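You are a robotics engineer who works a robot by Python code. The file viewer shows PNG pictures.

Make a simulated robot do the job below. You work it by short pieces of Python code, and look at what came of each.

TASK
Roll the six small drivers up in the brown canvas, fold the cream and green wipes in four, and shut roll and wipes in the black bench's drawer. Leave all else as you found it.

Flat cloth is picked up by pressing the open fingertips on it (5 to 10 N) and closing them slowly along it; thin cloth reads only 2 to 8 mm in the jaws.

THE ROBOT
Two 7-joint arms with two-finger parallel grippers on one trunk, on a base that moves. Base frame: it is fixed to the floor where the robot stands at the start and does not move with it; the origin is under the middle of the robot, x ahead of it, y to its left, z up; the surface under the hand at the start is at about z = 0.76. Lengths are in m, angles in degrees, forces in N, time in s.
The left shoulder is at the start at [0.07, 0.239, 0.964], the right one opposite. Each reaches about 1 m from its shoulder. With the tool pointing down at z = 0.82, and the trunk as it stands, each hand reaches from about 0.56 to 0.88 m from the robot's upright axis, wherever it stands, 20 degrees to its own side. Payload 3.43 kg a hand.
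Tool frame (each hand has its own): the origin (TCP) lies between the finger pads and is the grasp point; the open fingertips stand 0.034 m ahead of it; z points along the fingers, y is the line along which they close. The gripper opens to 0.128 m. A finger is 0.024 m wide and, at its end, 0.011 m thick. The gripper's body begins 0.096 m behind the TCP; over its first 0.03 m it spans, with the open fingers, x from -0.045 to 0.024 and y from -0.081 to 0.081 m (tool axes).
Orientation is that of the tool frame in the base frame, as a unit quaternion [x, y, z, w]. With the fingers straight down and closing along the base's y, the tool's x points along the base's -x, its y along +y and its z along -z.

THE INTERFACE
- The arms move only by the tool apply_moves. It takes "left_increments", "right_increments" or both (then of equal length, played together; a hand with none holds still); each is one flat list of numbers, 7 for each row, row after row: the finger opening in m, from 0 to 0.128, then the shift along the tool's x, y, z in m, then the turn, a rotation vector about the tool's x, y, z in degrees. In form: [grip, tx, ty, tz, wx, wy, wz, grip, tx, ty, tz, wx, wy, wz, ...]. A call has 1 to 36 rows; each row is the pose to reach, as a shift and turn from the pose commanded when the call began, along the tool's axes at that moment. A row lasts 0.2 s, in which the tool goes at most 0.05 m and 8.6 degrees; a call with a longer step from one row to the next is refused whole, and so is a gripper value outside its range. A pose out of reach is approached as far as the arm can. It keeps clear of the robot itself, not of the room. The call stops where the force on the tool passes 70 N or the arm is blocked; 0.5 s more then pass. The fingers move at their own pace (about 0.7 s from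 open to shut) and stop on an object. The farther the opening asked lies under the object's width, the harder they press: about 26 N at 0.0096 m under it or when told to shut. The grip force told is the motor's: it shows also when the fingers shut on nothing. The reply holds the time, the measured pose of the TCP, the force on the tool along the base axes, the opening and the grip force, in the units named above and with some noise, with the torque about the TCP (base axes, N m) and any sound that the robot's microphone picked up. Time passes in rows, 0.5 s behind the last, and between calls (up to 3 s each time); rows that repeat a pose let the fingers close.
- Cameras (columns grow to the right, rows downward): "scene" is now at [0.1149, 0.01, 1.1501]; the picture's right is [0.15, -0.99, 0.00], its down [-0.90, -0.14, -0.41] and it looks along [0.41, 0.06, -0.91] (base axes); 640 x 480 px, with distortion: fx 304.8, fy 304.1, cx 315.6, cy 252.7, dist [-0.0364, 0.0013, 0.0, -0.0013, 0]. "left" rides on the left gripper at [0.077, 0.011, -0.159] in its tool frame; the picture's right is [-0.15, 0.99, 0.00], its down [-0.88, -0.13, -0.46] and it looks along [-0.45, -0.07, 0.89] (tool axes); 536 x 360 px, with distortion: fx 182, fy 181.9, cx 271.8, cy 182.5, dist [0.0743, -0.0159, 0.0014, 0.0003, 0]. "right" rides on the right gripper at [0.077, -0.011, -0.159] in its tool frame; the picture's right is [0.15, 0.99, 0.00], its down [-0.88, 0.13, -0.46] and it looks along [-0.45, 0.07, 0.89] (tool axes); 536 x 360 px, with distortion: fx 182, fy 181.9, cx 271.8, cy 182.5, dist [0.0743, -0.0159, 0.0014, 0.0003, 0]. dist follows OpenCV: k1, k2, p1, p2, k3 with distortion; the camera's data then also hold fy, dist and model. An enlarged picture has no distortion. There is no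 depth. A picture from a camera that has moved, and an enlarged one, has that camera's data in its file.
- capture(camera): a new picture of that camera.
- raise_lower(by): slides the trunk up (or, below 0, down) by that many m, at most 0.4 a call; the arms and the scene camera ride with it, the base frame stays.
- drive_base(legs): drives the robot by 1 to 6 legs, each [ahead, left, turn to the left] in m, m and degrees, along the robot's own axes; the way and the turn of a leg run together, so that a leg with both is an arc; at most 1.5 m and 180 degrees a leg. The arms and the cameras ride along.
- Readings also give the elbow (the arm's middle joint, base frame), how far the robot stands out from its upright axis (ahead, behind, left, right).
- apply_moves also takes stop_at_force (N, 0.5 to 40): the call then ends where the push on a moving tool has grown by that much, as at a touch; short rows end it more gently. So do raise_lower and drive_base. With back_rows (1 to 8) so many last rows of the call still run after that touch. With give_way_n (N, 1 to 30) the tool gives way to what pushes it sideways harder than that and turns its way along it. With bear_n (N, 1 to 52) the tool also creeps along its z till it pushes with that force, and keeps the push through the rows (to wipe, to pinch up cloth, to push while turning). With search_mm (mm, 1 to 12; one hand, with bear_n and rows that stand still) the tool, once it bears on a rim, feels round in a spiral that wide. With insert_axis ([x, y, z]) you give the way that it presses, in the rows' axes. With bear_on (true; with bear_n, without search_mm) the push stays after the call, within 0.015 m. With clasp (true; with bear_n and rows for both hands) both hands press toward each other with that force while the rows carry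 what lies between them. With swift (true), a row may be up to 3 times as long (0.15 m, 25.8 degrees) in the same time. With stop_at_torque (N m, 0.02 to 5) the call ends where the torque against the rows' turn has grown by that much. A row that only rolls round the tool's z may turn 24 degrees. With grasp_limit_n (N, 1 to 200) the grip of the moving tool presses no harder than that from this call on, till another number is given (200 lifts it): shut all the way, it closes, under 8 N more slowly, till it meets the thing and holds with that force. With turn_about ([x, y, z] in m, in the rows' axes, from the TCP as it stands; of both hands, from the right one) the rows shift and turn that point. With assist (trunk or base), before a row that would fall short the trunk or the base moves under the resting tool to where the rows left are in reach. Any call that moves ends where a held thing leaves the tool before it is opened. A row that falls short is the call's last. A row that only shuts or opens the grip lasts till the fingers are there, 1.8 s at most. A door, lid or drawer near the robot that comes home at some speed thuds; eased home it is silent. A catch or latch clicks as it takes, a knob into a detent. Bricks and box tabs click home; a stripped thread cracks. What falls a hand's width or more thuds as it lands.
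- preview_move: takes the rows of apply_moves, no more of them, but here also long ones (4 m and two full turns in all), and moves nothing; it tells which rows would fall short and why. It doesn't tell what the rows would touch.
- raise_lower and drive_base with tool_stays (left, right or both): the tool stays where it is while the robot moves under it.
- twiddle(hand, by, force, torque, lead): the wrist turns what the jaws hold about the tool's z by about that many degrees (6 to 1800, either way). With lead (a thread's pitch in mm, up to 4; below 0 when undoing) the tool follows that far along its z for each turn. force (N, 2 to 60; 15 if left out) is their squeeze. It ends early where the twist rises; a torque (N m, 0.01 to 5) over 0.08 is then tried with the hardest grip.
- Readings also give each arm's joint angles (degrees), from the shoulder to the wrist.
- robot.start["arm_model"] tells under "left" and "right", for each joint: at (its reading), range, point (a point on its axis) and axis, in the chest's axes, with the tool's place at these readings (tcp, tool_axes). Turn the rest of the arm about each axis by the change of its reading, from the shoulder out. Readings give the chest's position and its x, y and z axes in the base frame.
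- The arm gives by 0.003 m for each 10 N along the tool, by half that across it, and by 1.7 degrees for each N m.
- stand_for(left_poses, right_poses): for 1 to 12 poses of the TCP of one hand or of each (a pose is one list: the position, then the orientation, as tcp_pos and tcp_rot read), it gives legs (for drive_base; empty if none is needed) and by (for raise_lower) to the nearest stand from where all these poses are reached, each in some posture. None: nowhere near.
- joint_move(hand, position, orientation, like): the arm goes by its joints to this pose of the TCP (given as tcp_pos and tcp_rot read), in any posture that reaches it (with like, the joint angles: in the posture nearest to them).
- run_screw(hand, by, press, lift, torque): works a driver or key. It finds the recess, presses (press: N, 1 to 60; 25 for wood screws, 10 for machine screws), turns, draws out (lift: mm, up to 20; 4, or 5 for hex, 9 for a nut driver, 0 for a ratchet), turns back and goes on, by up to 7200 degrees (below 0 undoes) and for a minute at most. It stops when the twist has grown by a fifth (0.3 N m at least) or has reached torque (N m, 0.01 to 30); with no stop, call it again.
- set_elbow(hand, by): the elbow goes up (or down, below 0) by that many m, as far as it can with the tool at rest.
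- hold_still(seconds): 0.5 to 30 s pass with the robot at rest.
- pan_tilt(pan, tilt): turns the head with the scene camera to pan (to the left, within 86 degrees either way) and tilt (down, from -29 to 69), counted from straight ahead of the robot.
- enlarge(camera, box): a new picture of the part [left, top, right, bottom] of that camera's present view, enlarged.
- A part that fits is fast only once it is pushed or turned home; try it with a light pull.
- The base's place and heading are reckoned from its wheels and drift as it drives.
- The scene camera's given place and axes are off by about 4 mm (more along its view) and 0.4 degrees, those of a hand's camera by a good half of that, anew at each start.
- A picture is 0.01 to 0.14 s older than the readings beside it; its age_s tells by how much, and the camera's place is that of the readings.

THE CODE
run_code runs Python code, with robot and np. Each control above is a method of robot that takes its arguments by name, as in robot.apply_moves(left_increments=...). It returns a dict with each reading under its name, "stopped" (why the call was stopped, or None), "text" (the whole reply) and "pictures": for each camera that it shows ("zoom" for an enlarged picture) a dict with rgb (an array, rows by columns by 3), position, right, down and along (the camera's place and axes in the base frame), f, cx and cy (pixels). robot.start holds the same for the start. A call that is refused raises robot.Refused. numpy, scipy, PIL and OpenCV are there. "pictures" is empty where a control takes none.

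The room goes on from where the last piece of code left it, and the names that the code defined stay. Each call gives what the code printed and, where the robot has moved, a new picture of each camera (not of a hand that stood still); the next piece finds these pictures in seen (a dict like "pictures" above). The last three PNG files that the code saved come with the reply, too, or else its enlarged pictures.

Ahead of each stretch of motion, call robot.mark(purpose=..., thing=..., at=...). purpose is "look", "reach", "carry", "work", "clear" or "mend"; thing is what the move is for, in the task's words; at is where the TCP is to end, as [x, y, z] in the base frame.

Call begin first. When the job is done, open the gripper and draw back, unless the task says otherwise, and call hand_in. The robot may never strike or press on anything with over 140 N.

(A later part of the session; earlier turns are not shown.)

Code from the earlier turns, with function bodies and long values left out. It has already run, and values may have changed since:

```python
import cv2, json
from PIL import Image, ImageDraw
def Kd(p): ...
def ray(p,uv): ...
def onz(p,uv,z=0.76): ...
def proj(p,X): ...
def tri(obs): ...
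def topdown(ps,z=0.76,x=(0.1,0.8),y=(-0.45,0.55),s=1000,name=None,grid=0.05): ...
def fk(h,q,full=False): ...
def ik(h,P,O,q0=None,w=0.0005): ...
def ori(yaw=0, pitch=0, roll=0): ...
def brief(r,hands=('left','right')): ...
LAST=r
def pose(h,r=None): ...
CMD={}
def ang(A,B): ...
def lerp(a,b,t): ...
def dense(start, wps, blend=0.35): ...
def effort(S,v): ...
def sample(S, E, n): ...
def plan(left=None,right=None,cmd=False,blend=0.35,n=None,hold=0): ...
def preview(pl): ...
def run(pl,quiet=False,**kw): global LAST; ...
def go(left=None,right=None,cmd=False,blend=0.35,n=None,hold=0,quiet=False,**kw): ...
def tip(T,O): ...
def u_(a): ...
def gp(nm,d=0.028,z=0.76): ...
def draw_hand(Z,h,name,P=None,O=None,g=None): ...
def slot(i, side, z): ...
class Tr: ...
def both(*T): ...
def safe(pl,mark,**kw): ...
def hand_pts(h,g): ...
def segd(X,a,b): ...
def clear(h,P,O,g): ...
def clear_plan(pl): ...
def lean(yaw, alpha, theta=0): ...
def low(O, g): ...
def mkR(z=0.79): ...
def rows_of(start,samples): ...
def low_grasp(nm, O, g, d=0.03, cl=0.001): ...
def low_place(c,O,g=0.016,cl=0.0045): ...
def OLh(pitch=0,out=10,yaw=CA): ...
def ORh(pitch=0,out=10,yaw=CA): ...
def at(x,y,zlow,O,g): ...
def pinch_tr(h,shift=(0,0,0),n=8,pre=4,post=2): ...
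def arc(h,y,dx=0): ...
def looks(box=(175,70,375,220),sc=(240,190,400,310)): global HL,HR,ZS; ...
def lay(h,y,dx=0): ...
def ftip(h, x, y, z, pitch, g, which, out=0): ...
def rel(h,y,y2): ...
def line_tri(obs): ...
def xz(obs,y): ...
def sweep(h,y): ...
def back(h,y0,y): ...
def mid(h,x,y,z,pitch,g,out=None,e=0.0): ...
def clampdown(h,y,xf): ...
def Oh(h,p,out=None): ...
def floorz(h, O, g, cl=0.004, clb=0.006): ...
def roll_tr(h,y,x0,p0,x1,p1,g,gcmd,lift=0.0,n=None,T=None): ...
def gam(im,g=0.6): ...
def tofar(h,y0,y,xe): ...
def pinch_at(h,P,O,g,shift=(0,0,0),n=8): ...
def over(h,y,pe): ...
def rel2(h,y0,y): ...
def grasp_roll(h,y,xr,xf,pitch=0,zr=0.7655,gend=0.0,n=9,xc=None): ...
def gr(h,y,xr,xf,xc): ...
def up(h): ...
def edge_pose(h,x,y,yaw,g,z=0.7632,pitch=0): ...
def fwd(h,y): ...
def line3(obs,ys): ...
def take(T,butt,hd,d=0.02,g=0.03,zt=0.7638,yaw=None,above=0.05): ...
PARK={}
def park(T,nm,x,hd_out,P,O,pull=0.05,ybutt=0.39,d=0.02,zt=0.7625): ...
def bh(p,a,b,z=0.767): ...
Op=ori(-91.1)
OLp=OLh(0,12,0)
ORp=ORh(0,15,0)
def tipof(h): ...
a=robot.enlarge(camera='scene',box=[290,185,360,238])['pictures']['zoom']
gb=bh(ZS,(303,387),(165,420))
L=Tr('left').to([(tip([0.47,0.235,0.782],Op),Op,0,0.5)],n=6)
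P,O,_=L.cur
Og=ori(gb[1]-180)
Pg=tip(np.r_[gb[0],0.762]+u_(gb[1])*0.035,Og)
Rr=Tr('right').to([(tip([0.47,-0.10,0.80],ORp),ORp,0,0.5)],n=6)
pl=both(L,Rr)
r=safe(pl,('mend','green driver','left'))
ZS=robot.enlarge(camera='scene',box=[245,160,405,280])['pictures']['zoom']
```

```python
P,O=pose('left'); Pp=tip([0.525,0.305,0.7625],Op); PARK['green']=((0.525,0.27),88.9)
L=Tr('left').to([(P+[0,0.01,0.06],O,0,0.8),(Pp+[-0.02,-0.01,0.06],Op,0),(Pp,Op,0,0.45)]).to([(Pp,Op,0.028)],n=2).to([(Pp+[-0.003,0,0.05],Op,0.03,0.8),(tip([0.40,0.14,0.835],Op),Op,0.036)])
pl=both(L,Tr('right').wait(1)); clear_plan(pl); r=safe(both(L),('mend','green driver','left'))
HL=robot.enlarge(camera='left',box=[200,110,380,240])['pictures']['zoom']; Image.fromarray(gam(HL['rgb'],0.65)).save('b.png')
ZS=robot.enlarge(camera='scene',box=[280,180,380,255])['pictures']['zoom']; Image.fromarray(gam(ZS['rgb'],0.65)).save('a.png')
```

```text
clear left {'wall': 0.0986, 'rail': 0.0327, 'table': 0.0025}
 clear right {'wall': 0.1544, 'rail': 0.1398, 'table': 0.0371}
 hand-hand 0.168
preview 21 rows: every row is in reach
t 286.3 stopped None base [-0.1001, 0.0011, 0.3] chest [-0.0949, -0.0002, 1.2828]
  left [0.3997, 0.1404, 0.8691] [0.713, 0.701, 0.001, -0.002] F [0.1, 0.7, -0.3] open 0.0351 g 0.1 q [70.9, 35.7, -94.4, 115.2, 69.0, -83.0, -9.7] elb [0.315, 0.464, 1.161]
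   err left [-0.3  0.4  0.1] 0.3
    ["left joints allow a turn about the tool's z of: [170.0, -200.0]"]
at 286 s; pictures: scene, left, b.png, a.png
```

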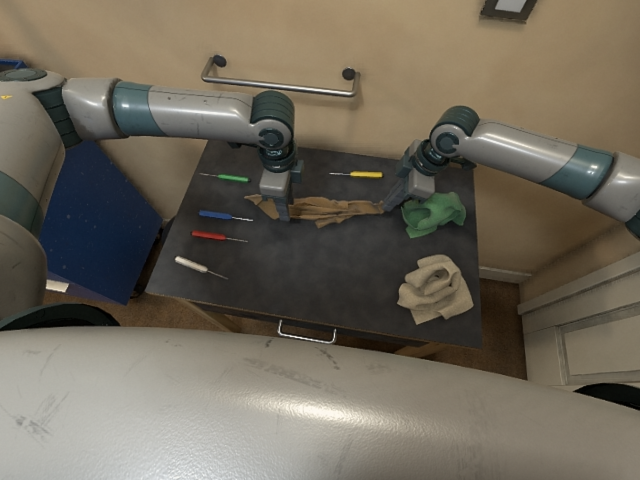

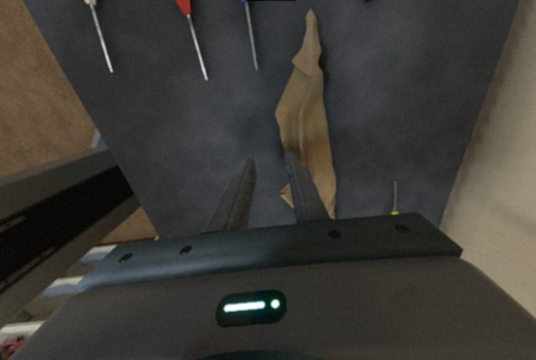

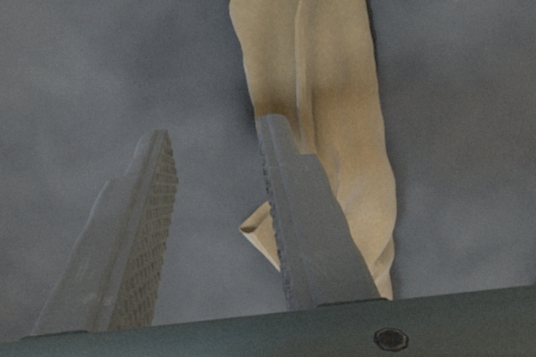

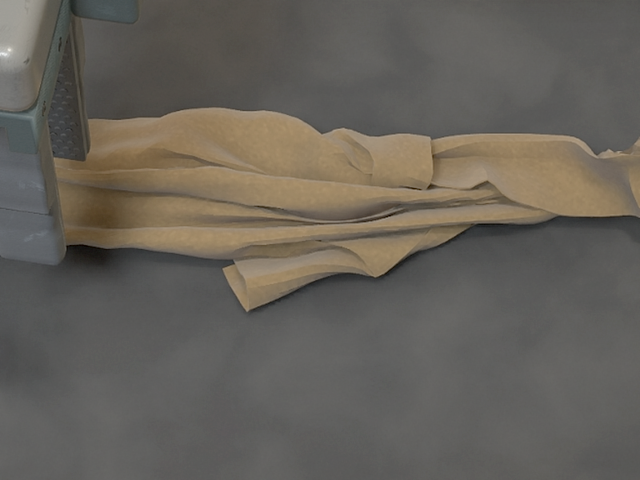

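```python
print(tri([(ZS,(247,310)),(HL,(239,228))]), onz(ZS,[(247,310),(223,268),(270,258),(275,297)],0.765))
c=onz(ZS,[(262,288)],0.766)[0]; O=ori(-80); Pp=tip([c[0]+0.0,c[1],0.7645],O); print(c)
robot.mark(purpose='mend',thing='brown canvas',at=list(map(float,Pp)))
r=run(both(Tr('left').to([(Pp+[0,0.005,0.035],O,0.028),(Pp,O,0.028,0.4)])),quiet=True,grasp_limit_n=14)
r=run(both(pinch_tr('left',pre=3,n=5,post=1)),bear_n=5)
L=Tr('left').to([(tip([0.39,0.07,0.80],O),O,0,0.5),(tip([0.36,0.12,0.84],Op),Op,0,0.5)])
Rr=Tr('right').to([(tip([0.43,-0.09,0.83],ORp),ORp,0,0.3)])
r=run(both(L,Rr))
ZS=robot.enlarge(camera='scene',box=[235,160,405,288])['pictures']['zoom']; Image.fromarray(gam(ZS['rgb'],0.65)).save('a.png')
```

```text
(array([0.3998, 0.0623, 0.7661]), array([0.0007, 0.0007])) [[0.401  0.062  0.765 ]
 [0.4192 0.0749 0.765 ]
 [0.427  0.0562 0.765 ]
 [0.4089 0.0514 0.765 ]]
[0.4117 0.0573 0.766 ]
t 290.8 stopped None base [-0.1001, 0.0011, 0.3] chest [-0.0951, -0.0006, 1.2828]
  left [0.4123, 0.0562, 0.7975] [0.643, 0.766, 0.001, 0.004] F [1.4, 0.9, 4.6] open 0.0022 g 13.3 q [63.9, 23.4, -94.6, 102.6, 62.3, -80.9, 2.3] elb [0.332, 0.381, 1.102]
   err left [ 0.6 -0.5 -1.8] 0.3
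    ["left joints allow a turn about the tool's z of: [180.0, -200.0]"]
t 292.8 stopped None base [-0.1001, 0.0011, 0.3] chest [-0.0951, -0.0003, 1.2828]
  left [0.3597, 0.12, 0.8719] [0.714, 0.7, 0.001, -0.003] F [0.1, 0.1, -0.6] open 0.0019 g 13.2 q [69.0, 34.0, -93.9, 121.1, 66.9, -86.1, -2.7] elb [0.316, 0.453, 1.147]
  right [0.4304, -0.0984, 0.8633] [-0.701, 0.701, 0.095, 0.09] F [-1.0, 0.4, -0.7] open 0.0019 g 13.5 q [64.6, 36.9, -86.0, 109.3, 71.9, -71.8, -18.3] elb [0.299, -0.47, 1.13]
   err left [-0.3  0.  -2.1] 0.4
   err right [0.4 0.4 0.5] 0.4
    ["left joints allow a turn about the tool's z of: [180.0, -190.0]", "right joints allow a turn about the tool's z of: [210.0, -160.0]"]
at 293 s; pictures: scene, right, left, a.png
```

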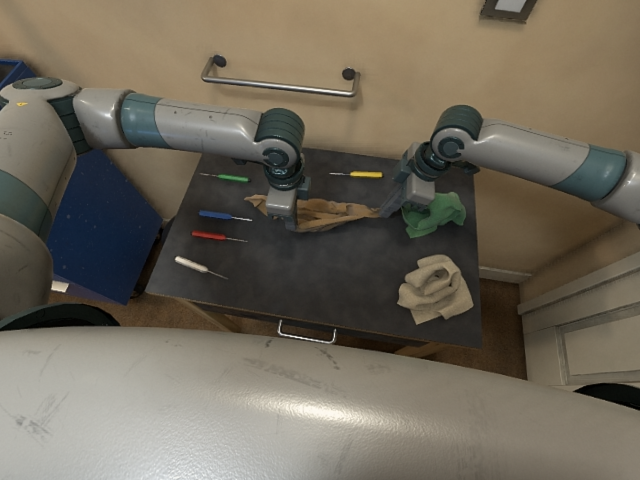

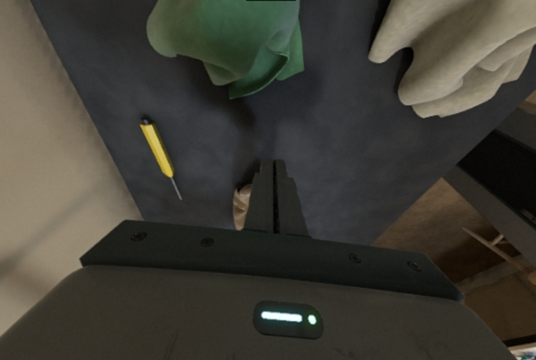

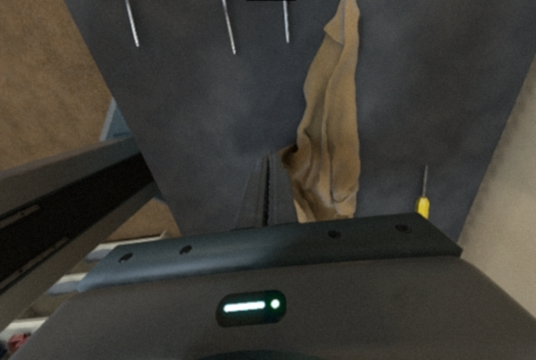

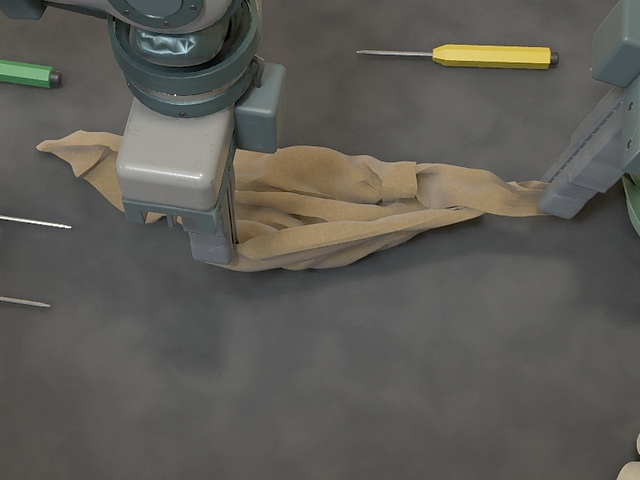

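```python
brief(LAST)
ORv=ORh(0,5,0); OLv=OLh(0,5,0)
L=Tr('left').to([(tip([0.31,0.165,0.90],OLv),OLv,0,0.4),(tip([0.27,0.17,0.96],OLv),OLv,0,0.4)],n=10)
Rr=Tr('right').to([(tip([0.33,-0.06,0.90],ORv),ORv,0,0.4),(tip([0.27,-0.06,0.96],ORv),ORv,0,0.4)],n=10)
pl=both(L,Rr); clear_plan(pl); r=safe(pl,('mend','brown canvas','left'))
ZS=robot.enlarge(camera='scene',box=[235,150,415,285])['pictures']['zoom']; Image.fromarray(gam(ZS['rgb'],0.65)).save('a.png')
HL=robot.enlarge(camera='left',box=[250,100,430,235])['pictures']['zoom']; Image.fromarray(gam(HL['rgb'],0.65)).save('b.png')
HR=robot.enlarge(camera='right',box=[115,105,295,240])['pictures']['zoom']; Image.fromarray(gam(HR['rgb'],0.6)).save('c.png')
```

```text
t 292.8 stopped None base [-0.1001, 0.0011, 0.3] chest [-0.0951, -0.0003, 1.2828]
  left [0.3597, 0.12, 0.8719] [0.714, 0.7, 0.001, -0.003] F [0.1, 0.1, -0.6] open 0.0019 g 13.2 q [69.0, 34.0, -93.9, 121.1, 66.9, -86.1, -2.7] elb [0.316, 0.453, 1.147]
  right [0.4304, -0.0984, 0.8633] [-0.701, 0.701, 0.095, 0.09] F [-1.0, 0.4, -0.7] open 0.0019 g 13.5 q [64.6, 36.9, -86.0, 109.3, 71.9, -71.8, -18.3] elb [0.299, -0.47, 1.13]
 clear left {'wall': 0.2689, 'rail': 0.1931, 'table': 0.0845}
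 clear right {'wall': 0.2028, 'rail': 0.1571, 'table': 0.0745}
 hand-hand 0.155
preview 10 rows: left hand would fall short: row 10 (row 10: joint 4 at its end (1 is at the shoulder); short by 0.004 m and 0.0 degrees; the last pose is in reach with the trunk moved by 0.05 m; with assist the robot looks for a place from which the rows are in reach)
NOT RUN
at 296 s; pictures: scene, a.png, b.png, c.png
```

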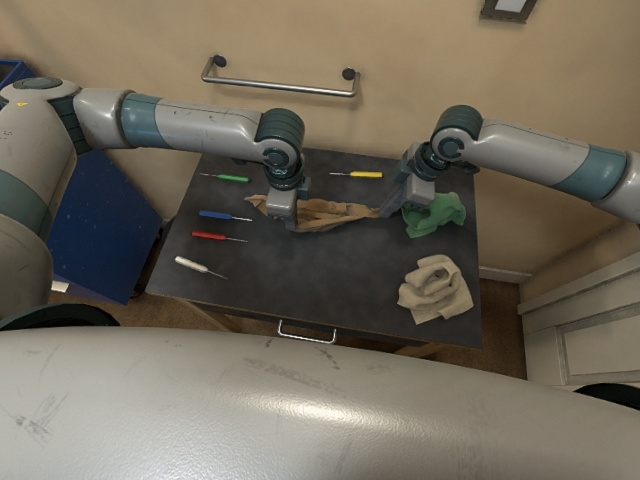

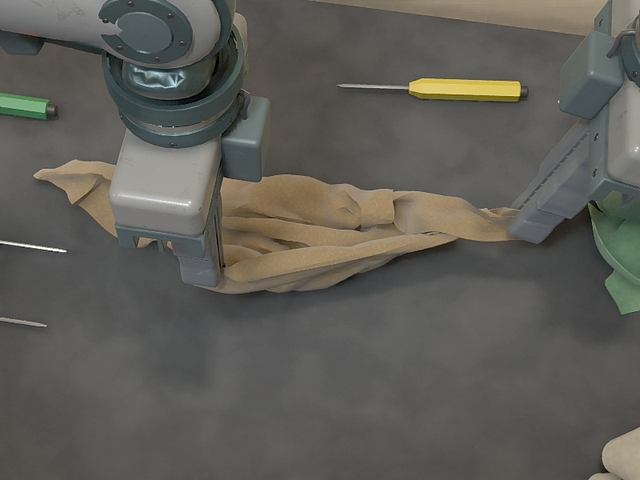

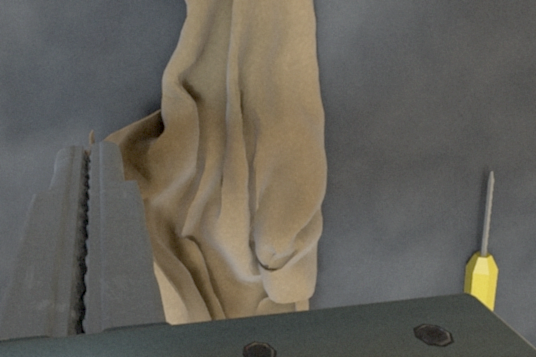

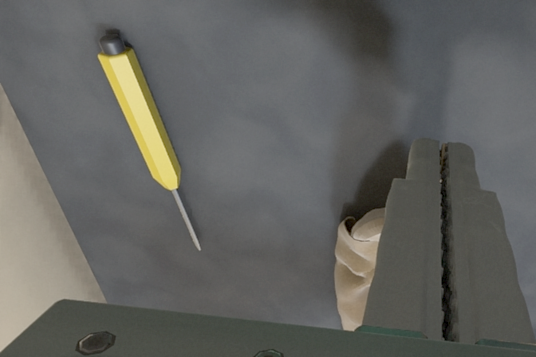

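```python
L=Tr('left').to([(tip([0.32,0.165,0.90],OLv),OLv,0,0.4),(tip([0.295,0.17,0.97],OLv),OLv,0,0.4)],n=10)
Rr=Tr('right').to([(tip([0.34,-0.06,0.90],ORv),ORv,0,0.4),(tip([0.295,-0.06,0.97],ORv),ORv,0,0.4)],n=10)
pl=both(L,Rr); r=safe(pl,('mend','brown canvas','left'))
def three(sc,l,rr,g=0.65):
    global ZS,HL,HR
    if sc: ZS=robot.enlarge(camera='scene',box=list(sc))['pictures']['zoom']; Image.fromarray(gam(ZS['rgb'],g)).save('a.png')
    if l: HL=robot.enlarge(camera='left',box=list(l))['pictures']['zoom']; Image.fromarray(gam(HL['rgb'],g)).save('b.png')
    if rr: HR=robot.enlarge(camera='right',box=list(rr))['pictures']['zoom']; Image.fromarray(gam(HR['rgb'],g)).save('c.png')
three((235,150,415,285),(250,100,430,235),(115,105,295,240))
```

```text
preview 10 rows: every row is in reach
t 302.3 stopped None base [-0.1001, 0.0011, 0.3] chest [-0.0955, 0.0006, 1.2827]
  left [0.2955, 0.1744, 1.0038] [0.706, 0.707, -0.034, 0.033] F [-0.1, 0.0, -0.7] open 0.0019 g 13.2 q [78.8, 47.4, -85.5, 141.1, 81.9, -88.1, 3.1] elb [0.277, 0.533, 1.225]
  right [0.2942, -0.0614, 1.003] [-0.705, 0.708, 0.03, 0.03] F [-1.1, 1.2, -0.8] open 0.0019 g 13.6 q [76.7, 27.9, -83.7, 135.8, 80.1, -93.8, 16.8] elb [0.354, -0.411, 1.196]
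   err left [ 0.5  1.4 -0.1] 0.4
   err right [-0.8  1.6 -0.9] 0.3
    ["left joints allow a turn about the tool's z of: [170.0, -170.0]", "right joints allow a turn about the tool's z of: [160.0, -190.0]"]
at 302 s; pictures: scene, right, left, a.png, b.png, c.png
```

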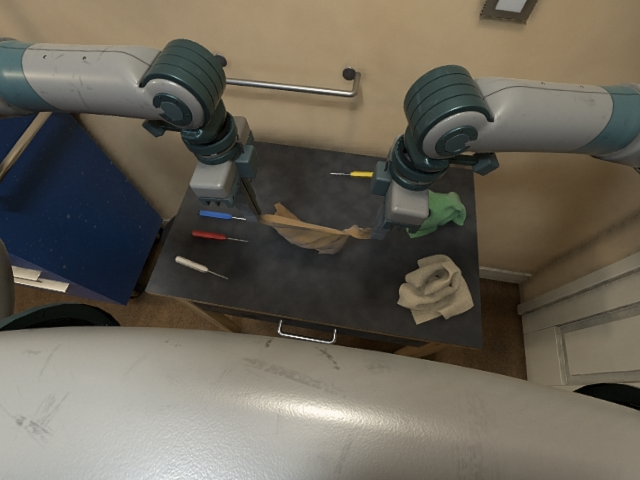

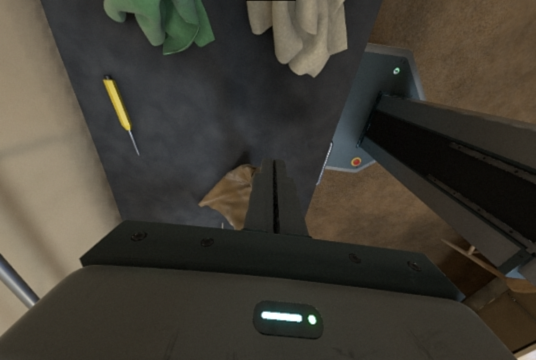

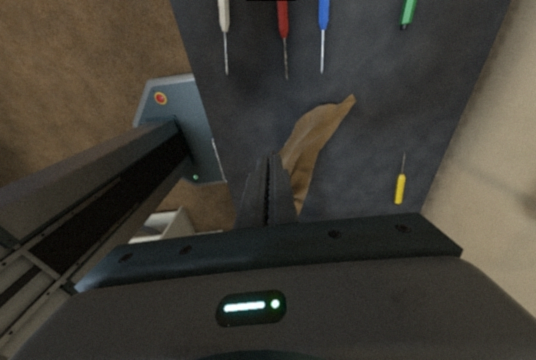

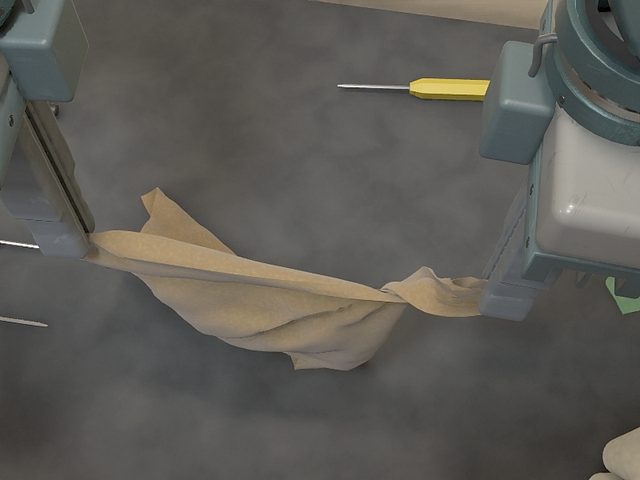

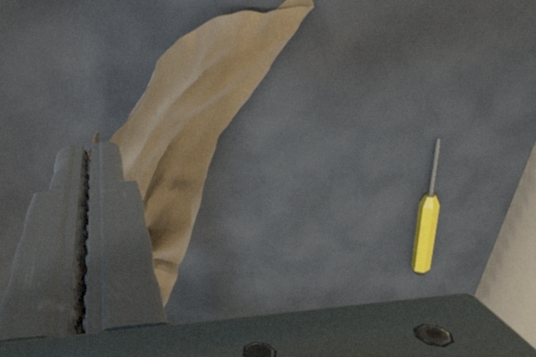

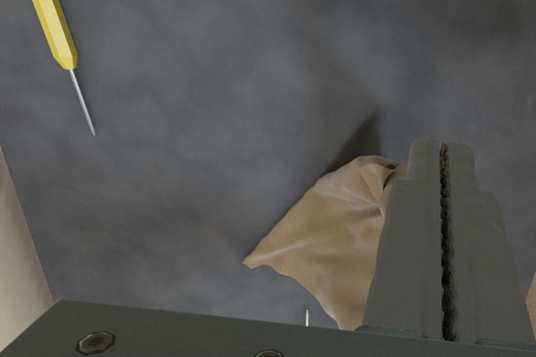

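```python
a=robot.enlarge(camera='scene',box=[305,205,385,265])['pictures']['zoom']; Image.fromarray(cv2.resize(gam(a['rgb'],0.6),None,fx=1.7,fy=1.7,interpolation=cv2.INTER_CUBIC)).save('a.png')
b=robot.enlarge(camera='right',box=[190,150,280,235])['pictures']['zoom']; Image.fromarray(cv2.resize(gam(b['rgb'],0.55),None,fx=2,fy=2,interpolation=cv2.INTER_CUBIC)).save('b.png')
```

```text
at 302 s; pictures: a.png, b.png
```

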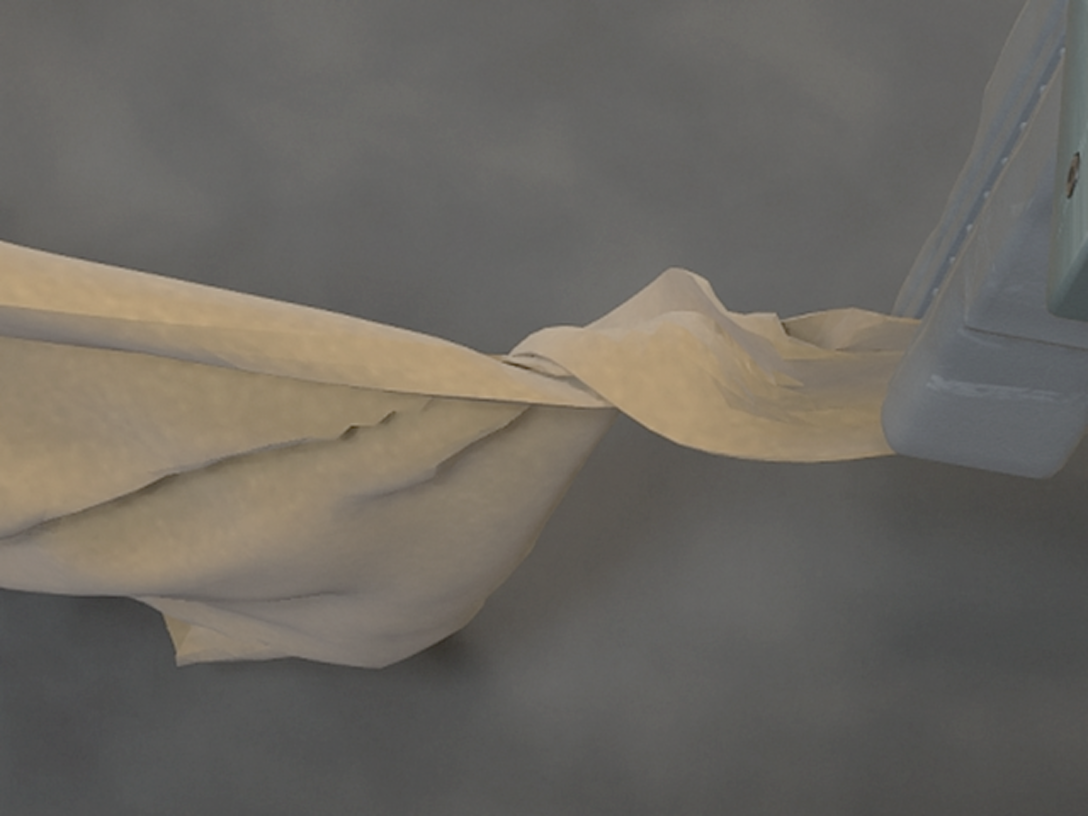

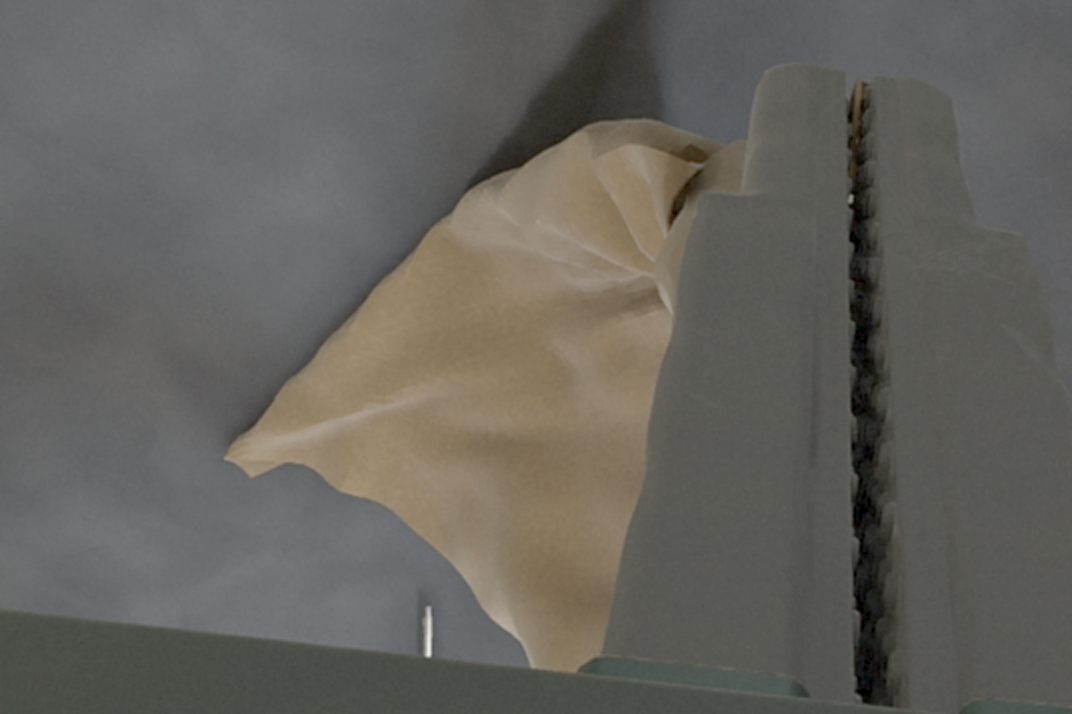

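```python
P,O=pose('right')
Rr=Tr('right').to([(P+[0.01,0.03,-0.01],O,0)],n=2).to([(P+[0.01,0.03,-0.01],O,0.04)],n=2).to([(P+[0.02,-0.02,0.03],O,0.04,0.7),(tip([0.36,-0.13,1.02],ORh(0,20,0)),ORh(0,20,0),0.04)])
L=Tr('left').wait(5).to([(tip([0.35,0.12,1.03],OLv),OLv,0,0.35),(tip([0.38,0.09,1.115],OLv),OLv,0,0.35)]).wait(2)
pl=both(L,Rr); clear_plan(pl); r=safe(pl,('mend','brown canvas','left'))
three((245,120,405,270),(200,80,380,215),(190,110,370,245))
```

```text
clear left {'wall': 0.244, 'rail': 0.2497, 'table': 0.2088}
 clear right {'wall': 0.264, 'rail': 0.2601, 'table': 0.1981}
 hand-hand 0.129
preview 20 rows: every row is in reach
t 307.5 stopped None base [-0.1001, 0.0011, 0.3] chest [-0.0952, -0.0007, 1.2827]
  left [0.3792, 0.0915, 1.1482] [0.706, 0.707, -0.03, 0.033] F [0.1, 0.7, -1.0] open 0.0019 g 13.1 q [93.5, 32.3, -76.6, 122.1, 100.2, -96.2, 1.0] elb [0.347, 0.443, 1.314]
  right [0.3599, -0.1424, 1.0519] [0.697, -0.695, -0.122, -0.124] F [-1.1, 0.5, -0.9] open 0.04 g 0.1 q [74.7, 49.2, -72.1, 131.3, 89.5, -81.4, -9.8] elb [0.266, -0.543, 1.213]
   err left [-0.8 -1.5 -0.7] 0.3
   err right [-0.1 -0.8 -0. ] 0.2
    ["left joints allow a turn about the tool's z of: [170.0, -170.0]", "right joints allow a turn about the tool's z of: [180.0, -160.0]"]
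at 308 s; pictures: scene, right, left, a.png, b.png, c.png
```

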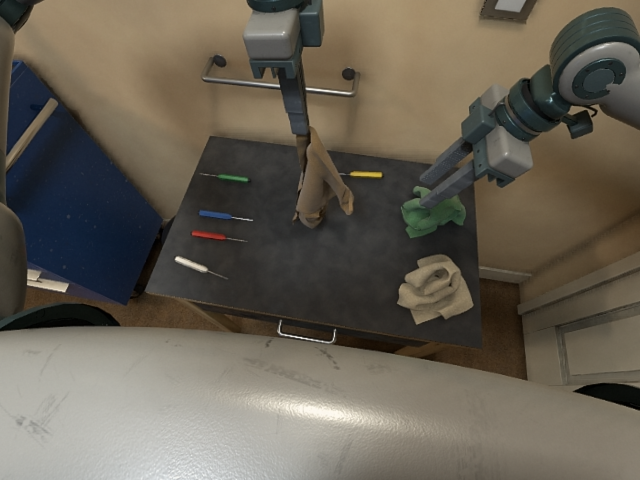

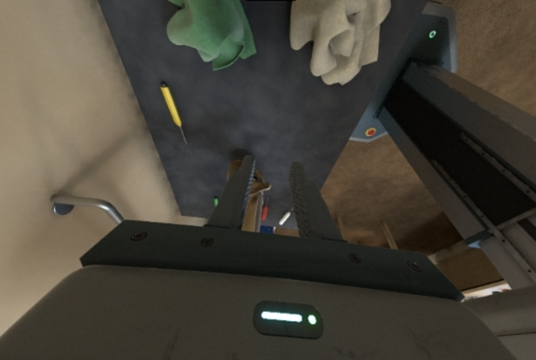

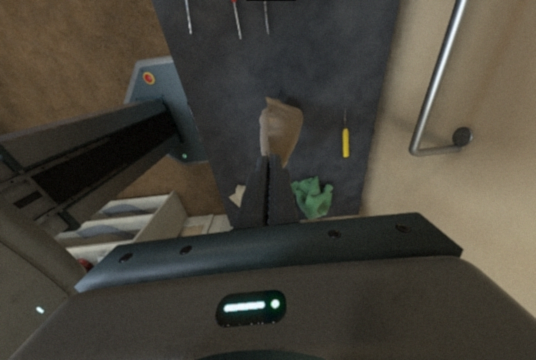

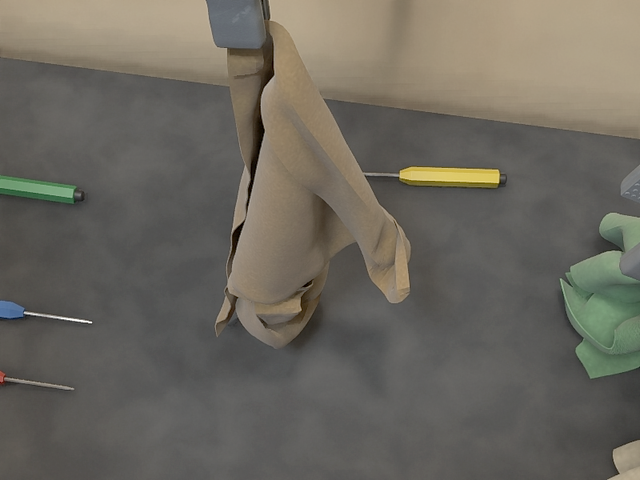

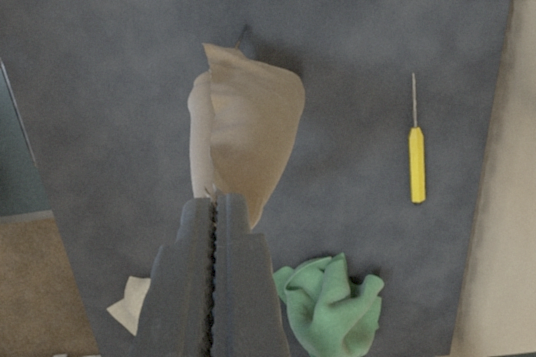

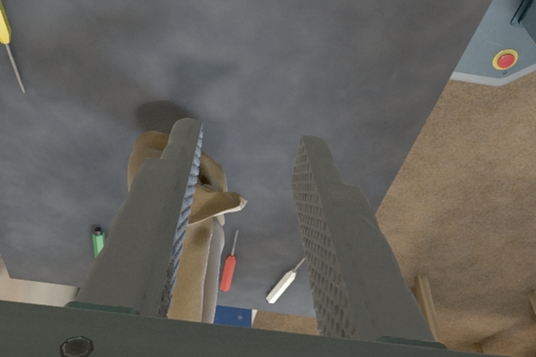

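```python
a=robot.enlarge(camera='scene',box=[285,178,360,240])['pictures']['zoom']; Image.fromarray(cv2.resize(gam(a['rgb'],0.6),None,fx=1.8,fy=1.8,interpolation=cv2.INTER_CUBIC)).save('a.png')
b=robot.enlarge(camera='left',box=[245,78,320,165])['pictures']['zoom']; Image.fromarray(cv2.resize(gam(b['rgb'],0.55),None,fx=2,fy=2,interpolation=cv2.INTER_CUBIC)).save('b.png')
c=robot.enlarge(camera='right',box=[218,140,288,225])['pictures']['zoom']; Image.fromarray(cv2.resize(gam(c['rgb'],0.55),None,fx=2,fy=2,interpolation=cv2.INTER_CUBIC)).save('c.png')
print(a['rgb'].shape,b['rgb'].shape,c['rgb'].shape)
```

```text
(480, 640, 3) (357, 536, 3) (357, 536, 3)
at 308 s; pictures: a.png, b.png, c.png
```

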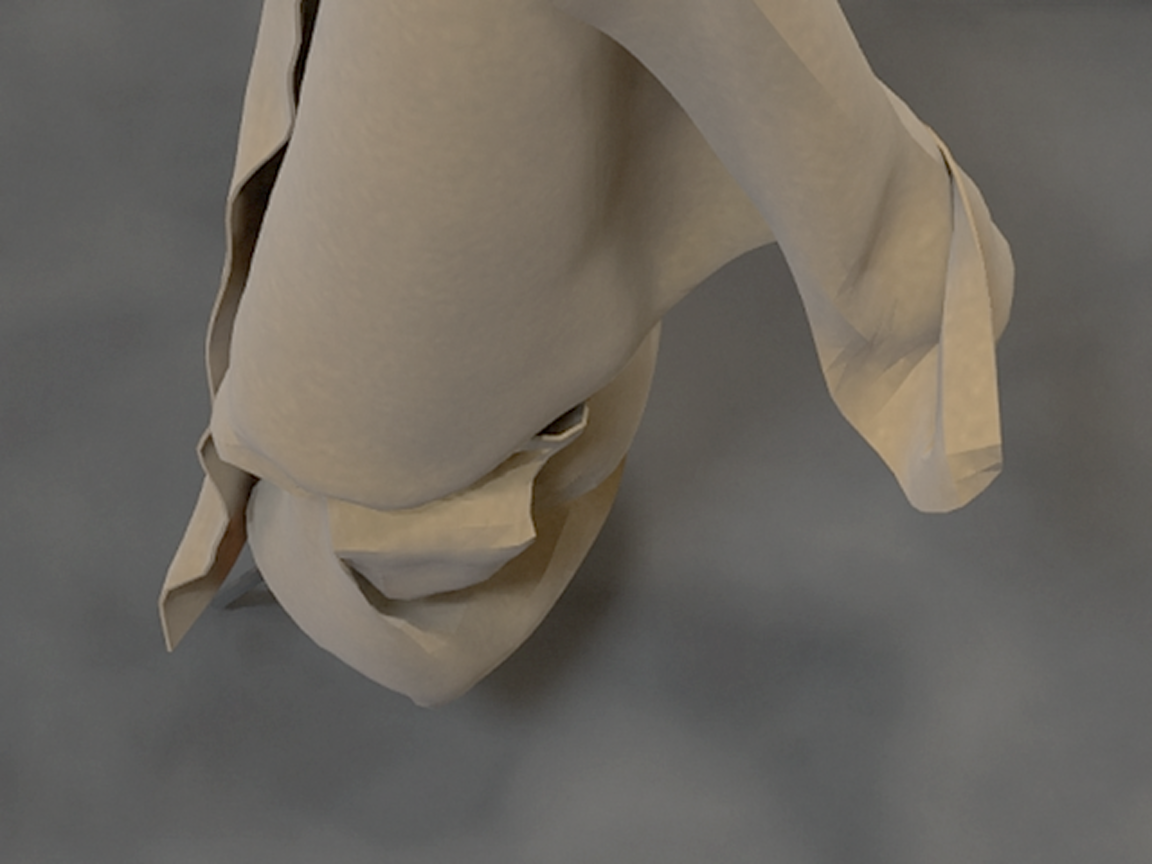

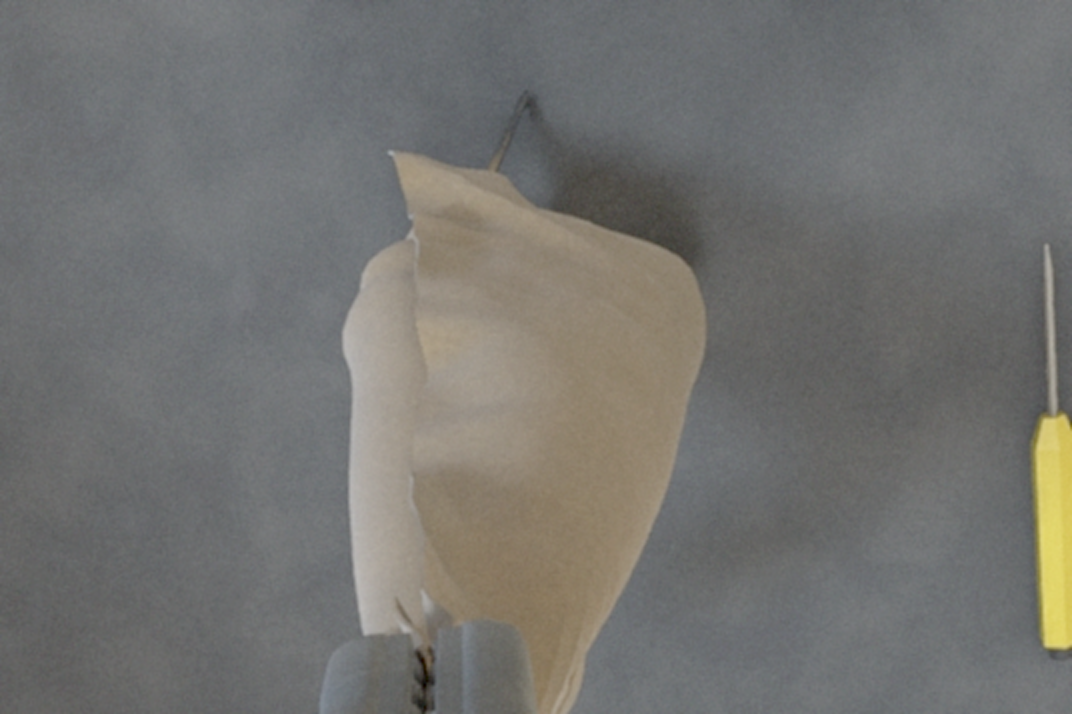

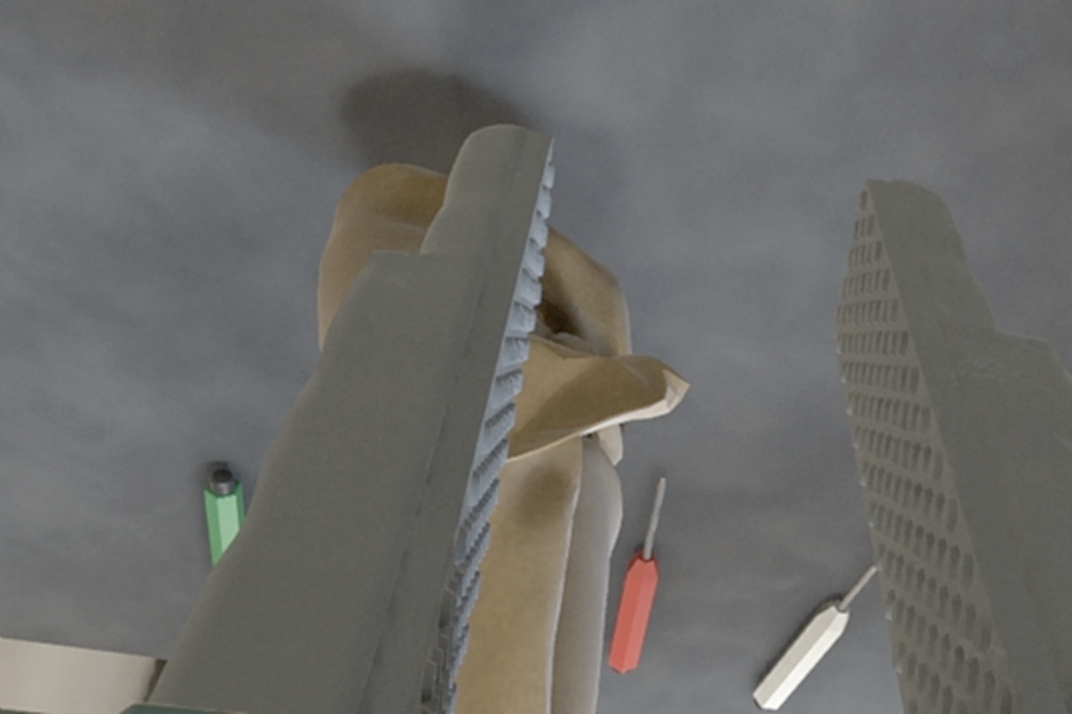

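```python
print('tip',tri([(a,(226/1.8,607/1.8)),(b,(528/2,92/2))]))
L=Tr('left').to([(tip([0.375,0.04,1.095],OLv),OLv,0,0.3),(tip([0.38,-0.045,1.10],OLv),OLv,0,0.3)]).wait(2)
Rr=Tr('right').to([(tip([0.37,-0.25,1.0],ORh(0,20,0)),ORh(0,20,0),0.04,0.4)])
pl=both(L,Rr); clear_plan(pl); r=safe(pl,('mend','orange driver','left'))
three((265,130,445,285),(200,30,380,185),None)
```

```text
tip (array([0.419 , 0.1239, 0.7528]), array([0.001, 0.001]))
 clear left {'wall': 0.244, 'rail': 0.2464, 'table': 0.3349}
 clear right {'wall': 0.254, 'rail': 0.2644, 'table': 0.2359}
 hand-hand 0.203
preview 13 rows: every row is in reach
t 311.6 stopped None base [-0.1001, 0.0011, 0.3] chest [-0.0954, -0.0019, 1.2836]
  left [0.3798, -0.0409, 1.1337] [0.706, 0.706, -0.03, 0.031] F [-0.4, 0.7, -0.2] open 0.0019 g 13.3 q [93.8, 14.2, -80.3, 111.9, 96.4, -93.6, 8.4] elb [0.391, 0.315, 1.317]
  right [0.3703, -0.2621, 1.0322] [0.697, -0.695, -0.122, -0.124] F [-0.9, 0.0, -0.6] open 0.04 g 0.1 q [70.4, 65.4, -70.7, 126.9, 94.1, -78.4, -30.6] elb [0.169, -0.615, 1.225]
   err left [-0.2  1.1 -0.2] 0.1
   err right [ 0.3 -0.5  0.3] 0.2
    ["left joints allow a turn about the tool's z of: [180.0, -210.0]", "right joints allow a turn about the tool's z of: [200.0, -140.0]"]
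at 312 s; pictures: scene, right, left, a.png, b.png
```

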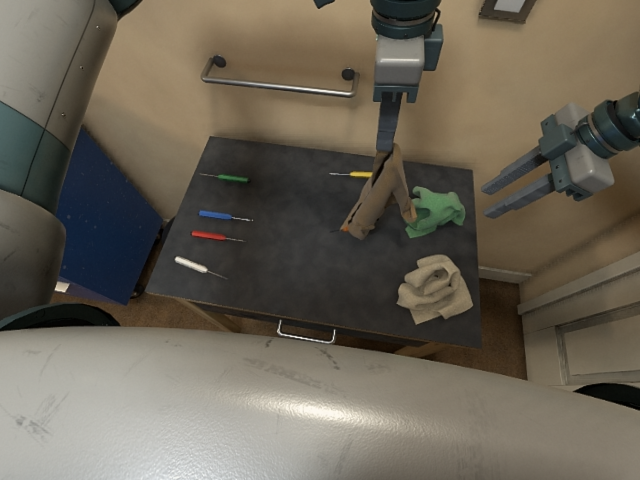

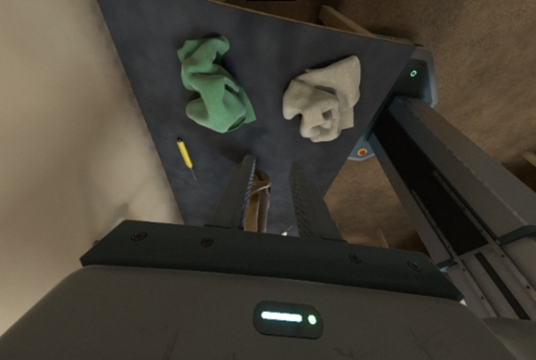

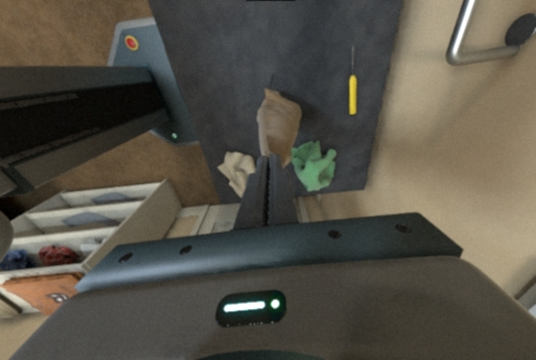

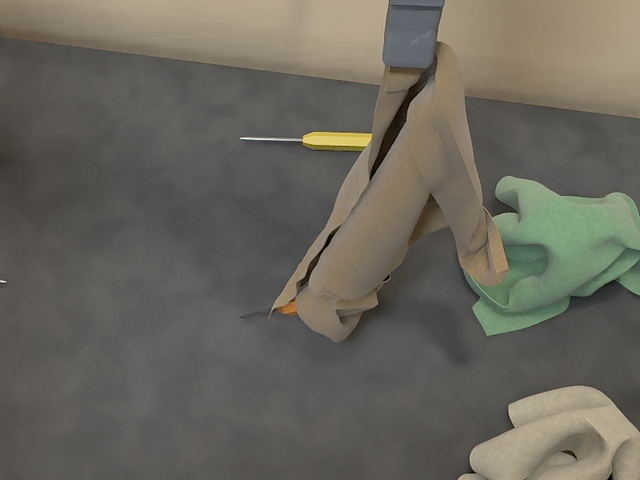

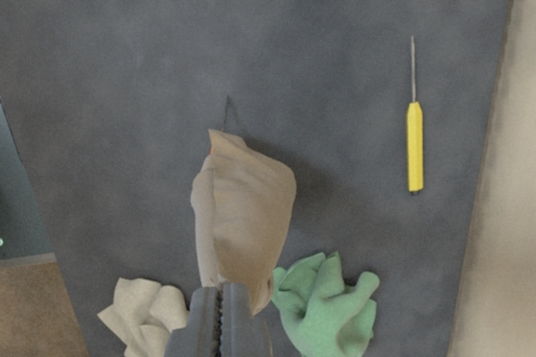

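```python
L=Tr('left').to([(tip([0.39,0.0,1.135],OLv),OLv,0,0.3),(tip([0.39,0.01,1.165],OLv),OLv,0,0.2)]).wait(3)
r=safe(both(L),('mend','orange driver','left'))
three((275,110,435,270),(200,40,380,185),(215,130,305,230))
```

```text
preview 12 rows: every row is in reach
t 314.3 stopped None base [-0.1001, 0.0011, 0.3] chest [-0.0953, -0.0017, 1.2836]
  left [0.3905, 0.0121, 1.1983] [0.706, 0.707, -0.031, 0.025] F [-0.3, 0.0, -1.1] open 0.0019 g 13.2 q [98.3, 20.4, -75.4, 111.5, 103.9, -98.5, 3.7] elb [0.376, 0.36, 1.352]
   err left [ 0.5 -0.9 -0.6] 0.7
    ["left joints allow a turn about the tool's z of: [170.0, -220.0]"]
at 315 s; pictures: scene, left, a.png, b.png, c.png
```

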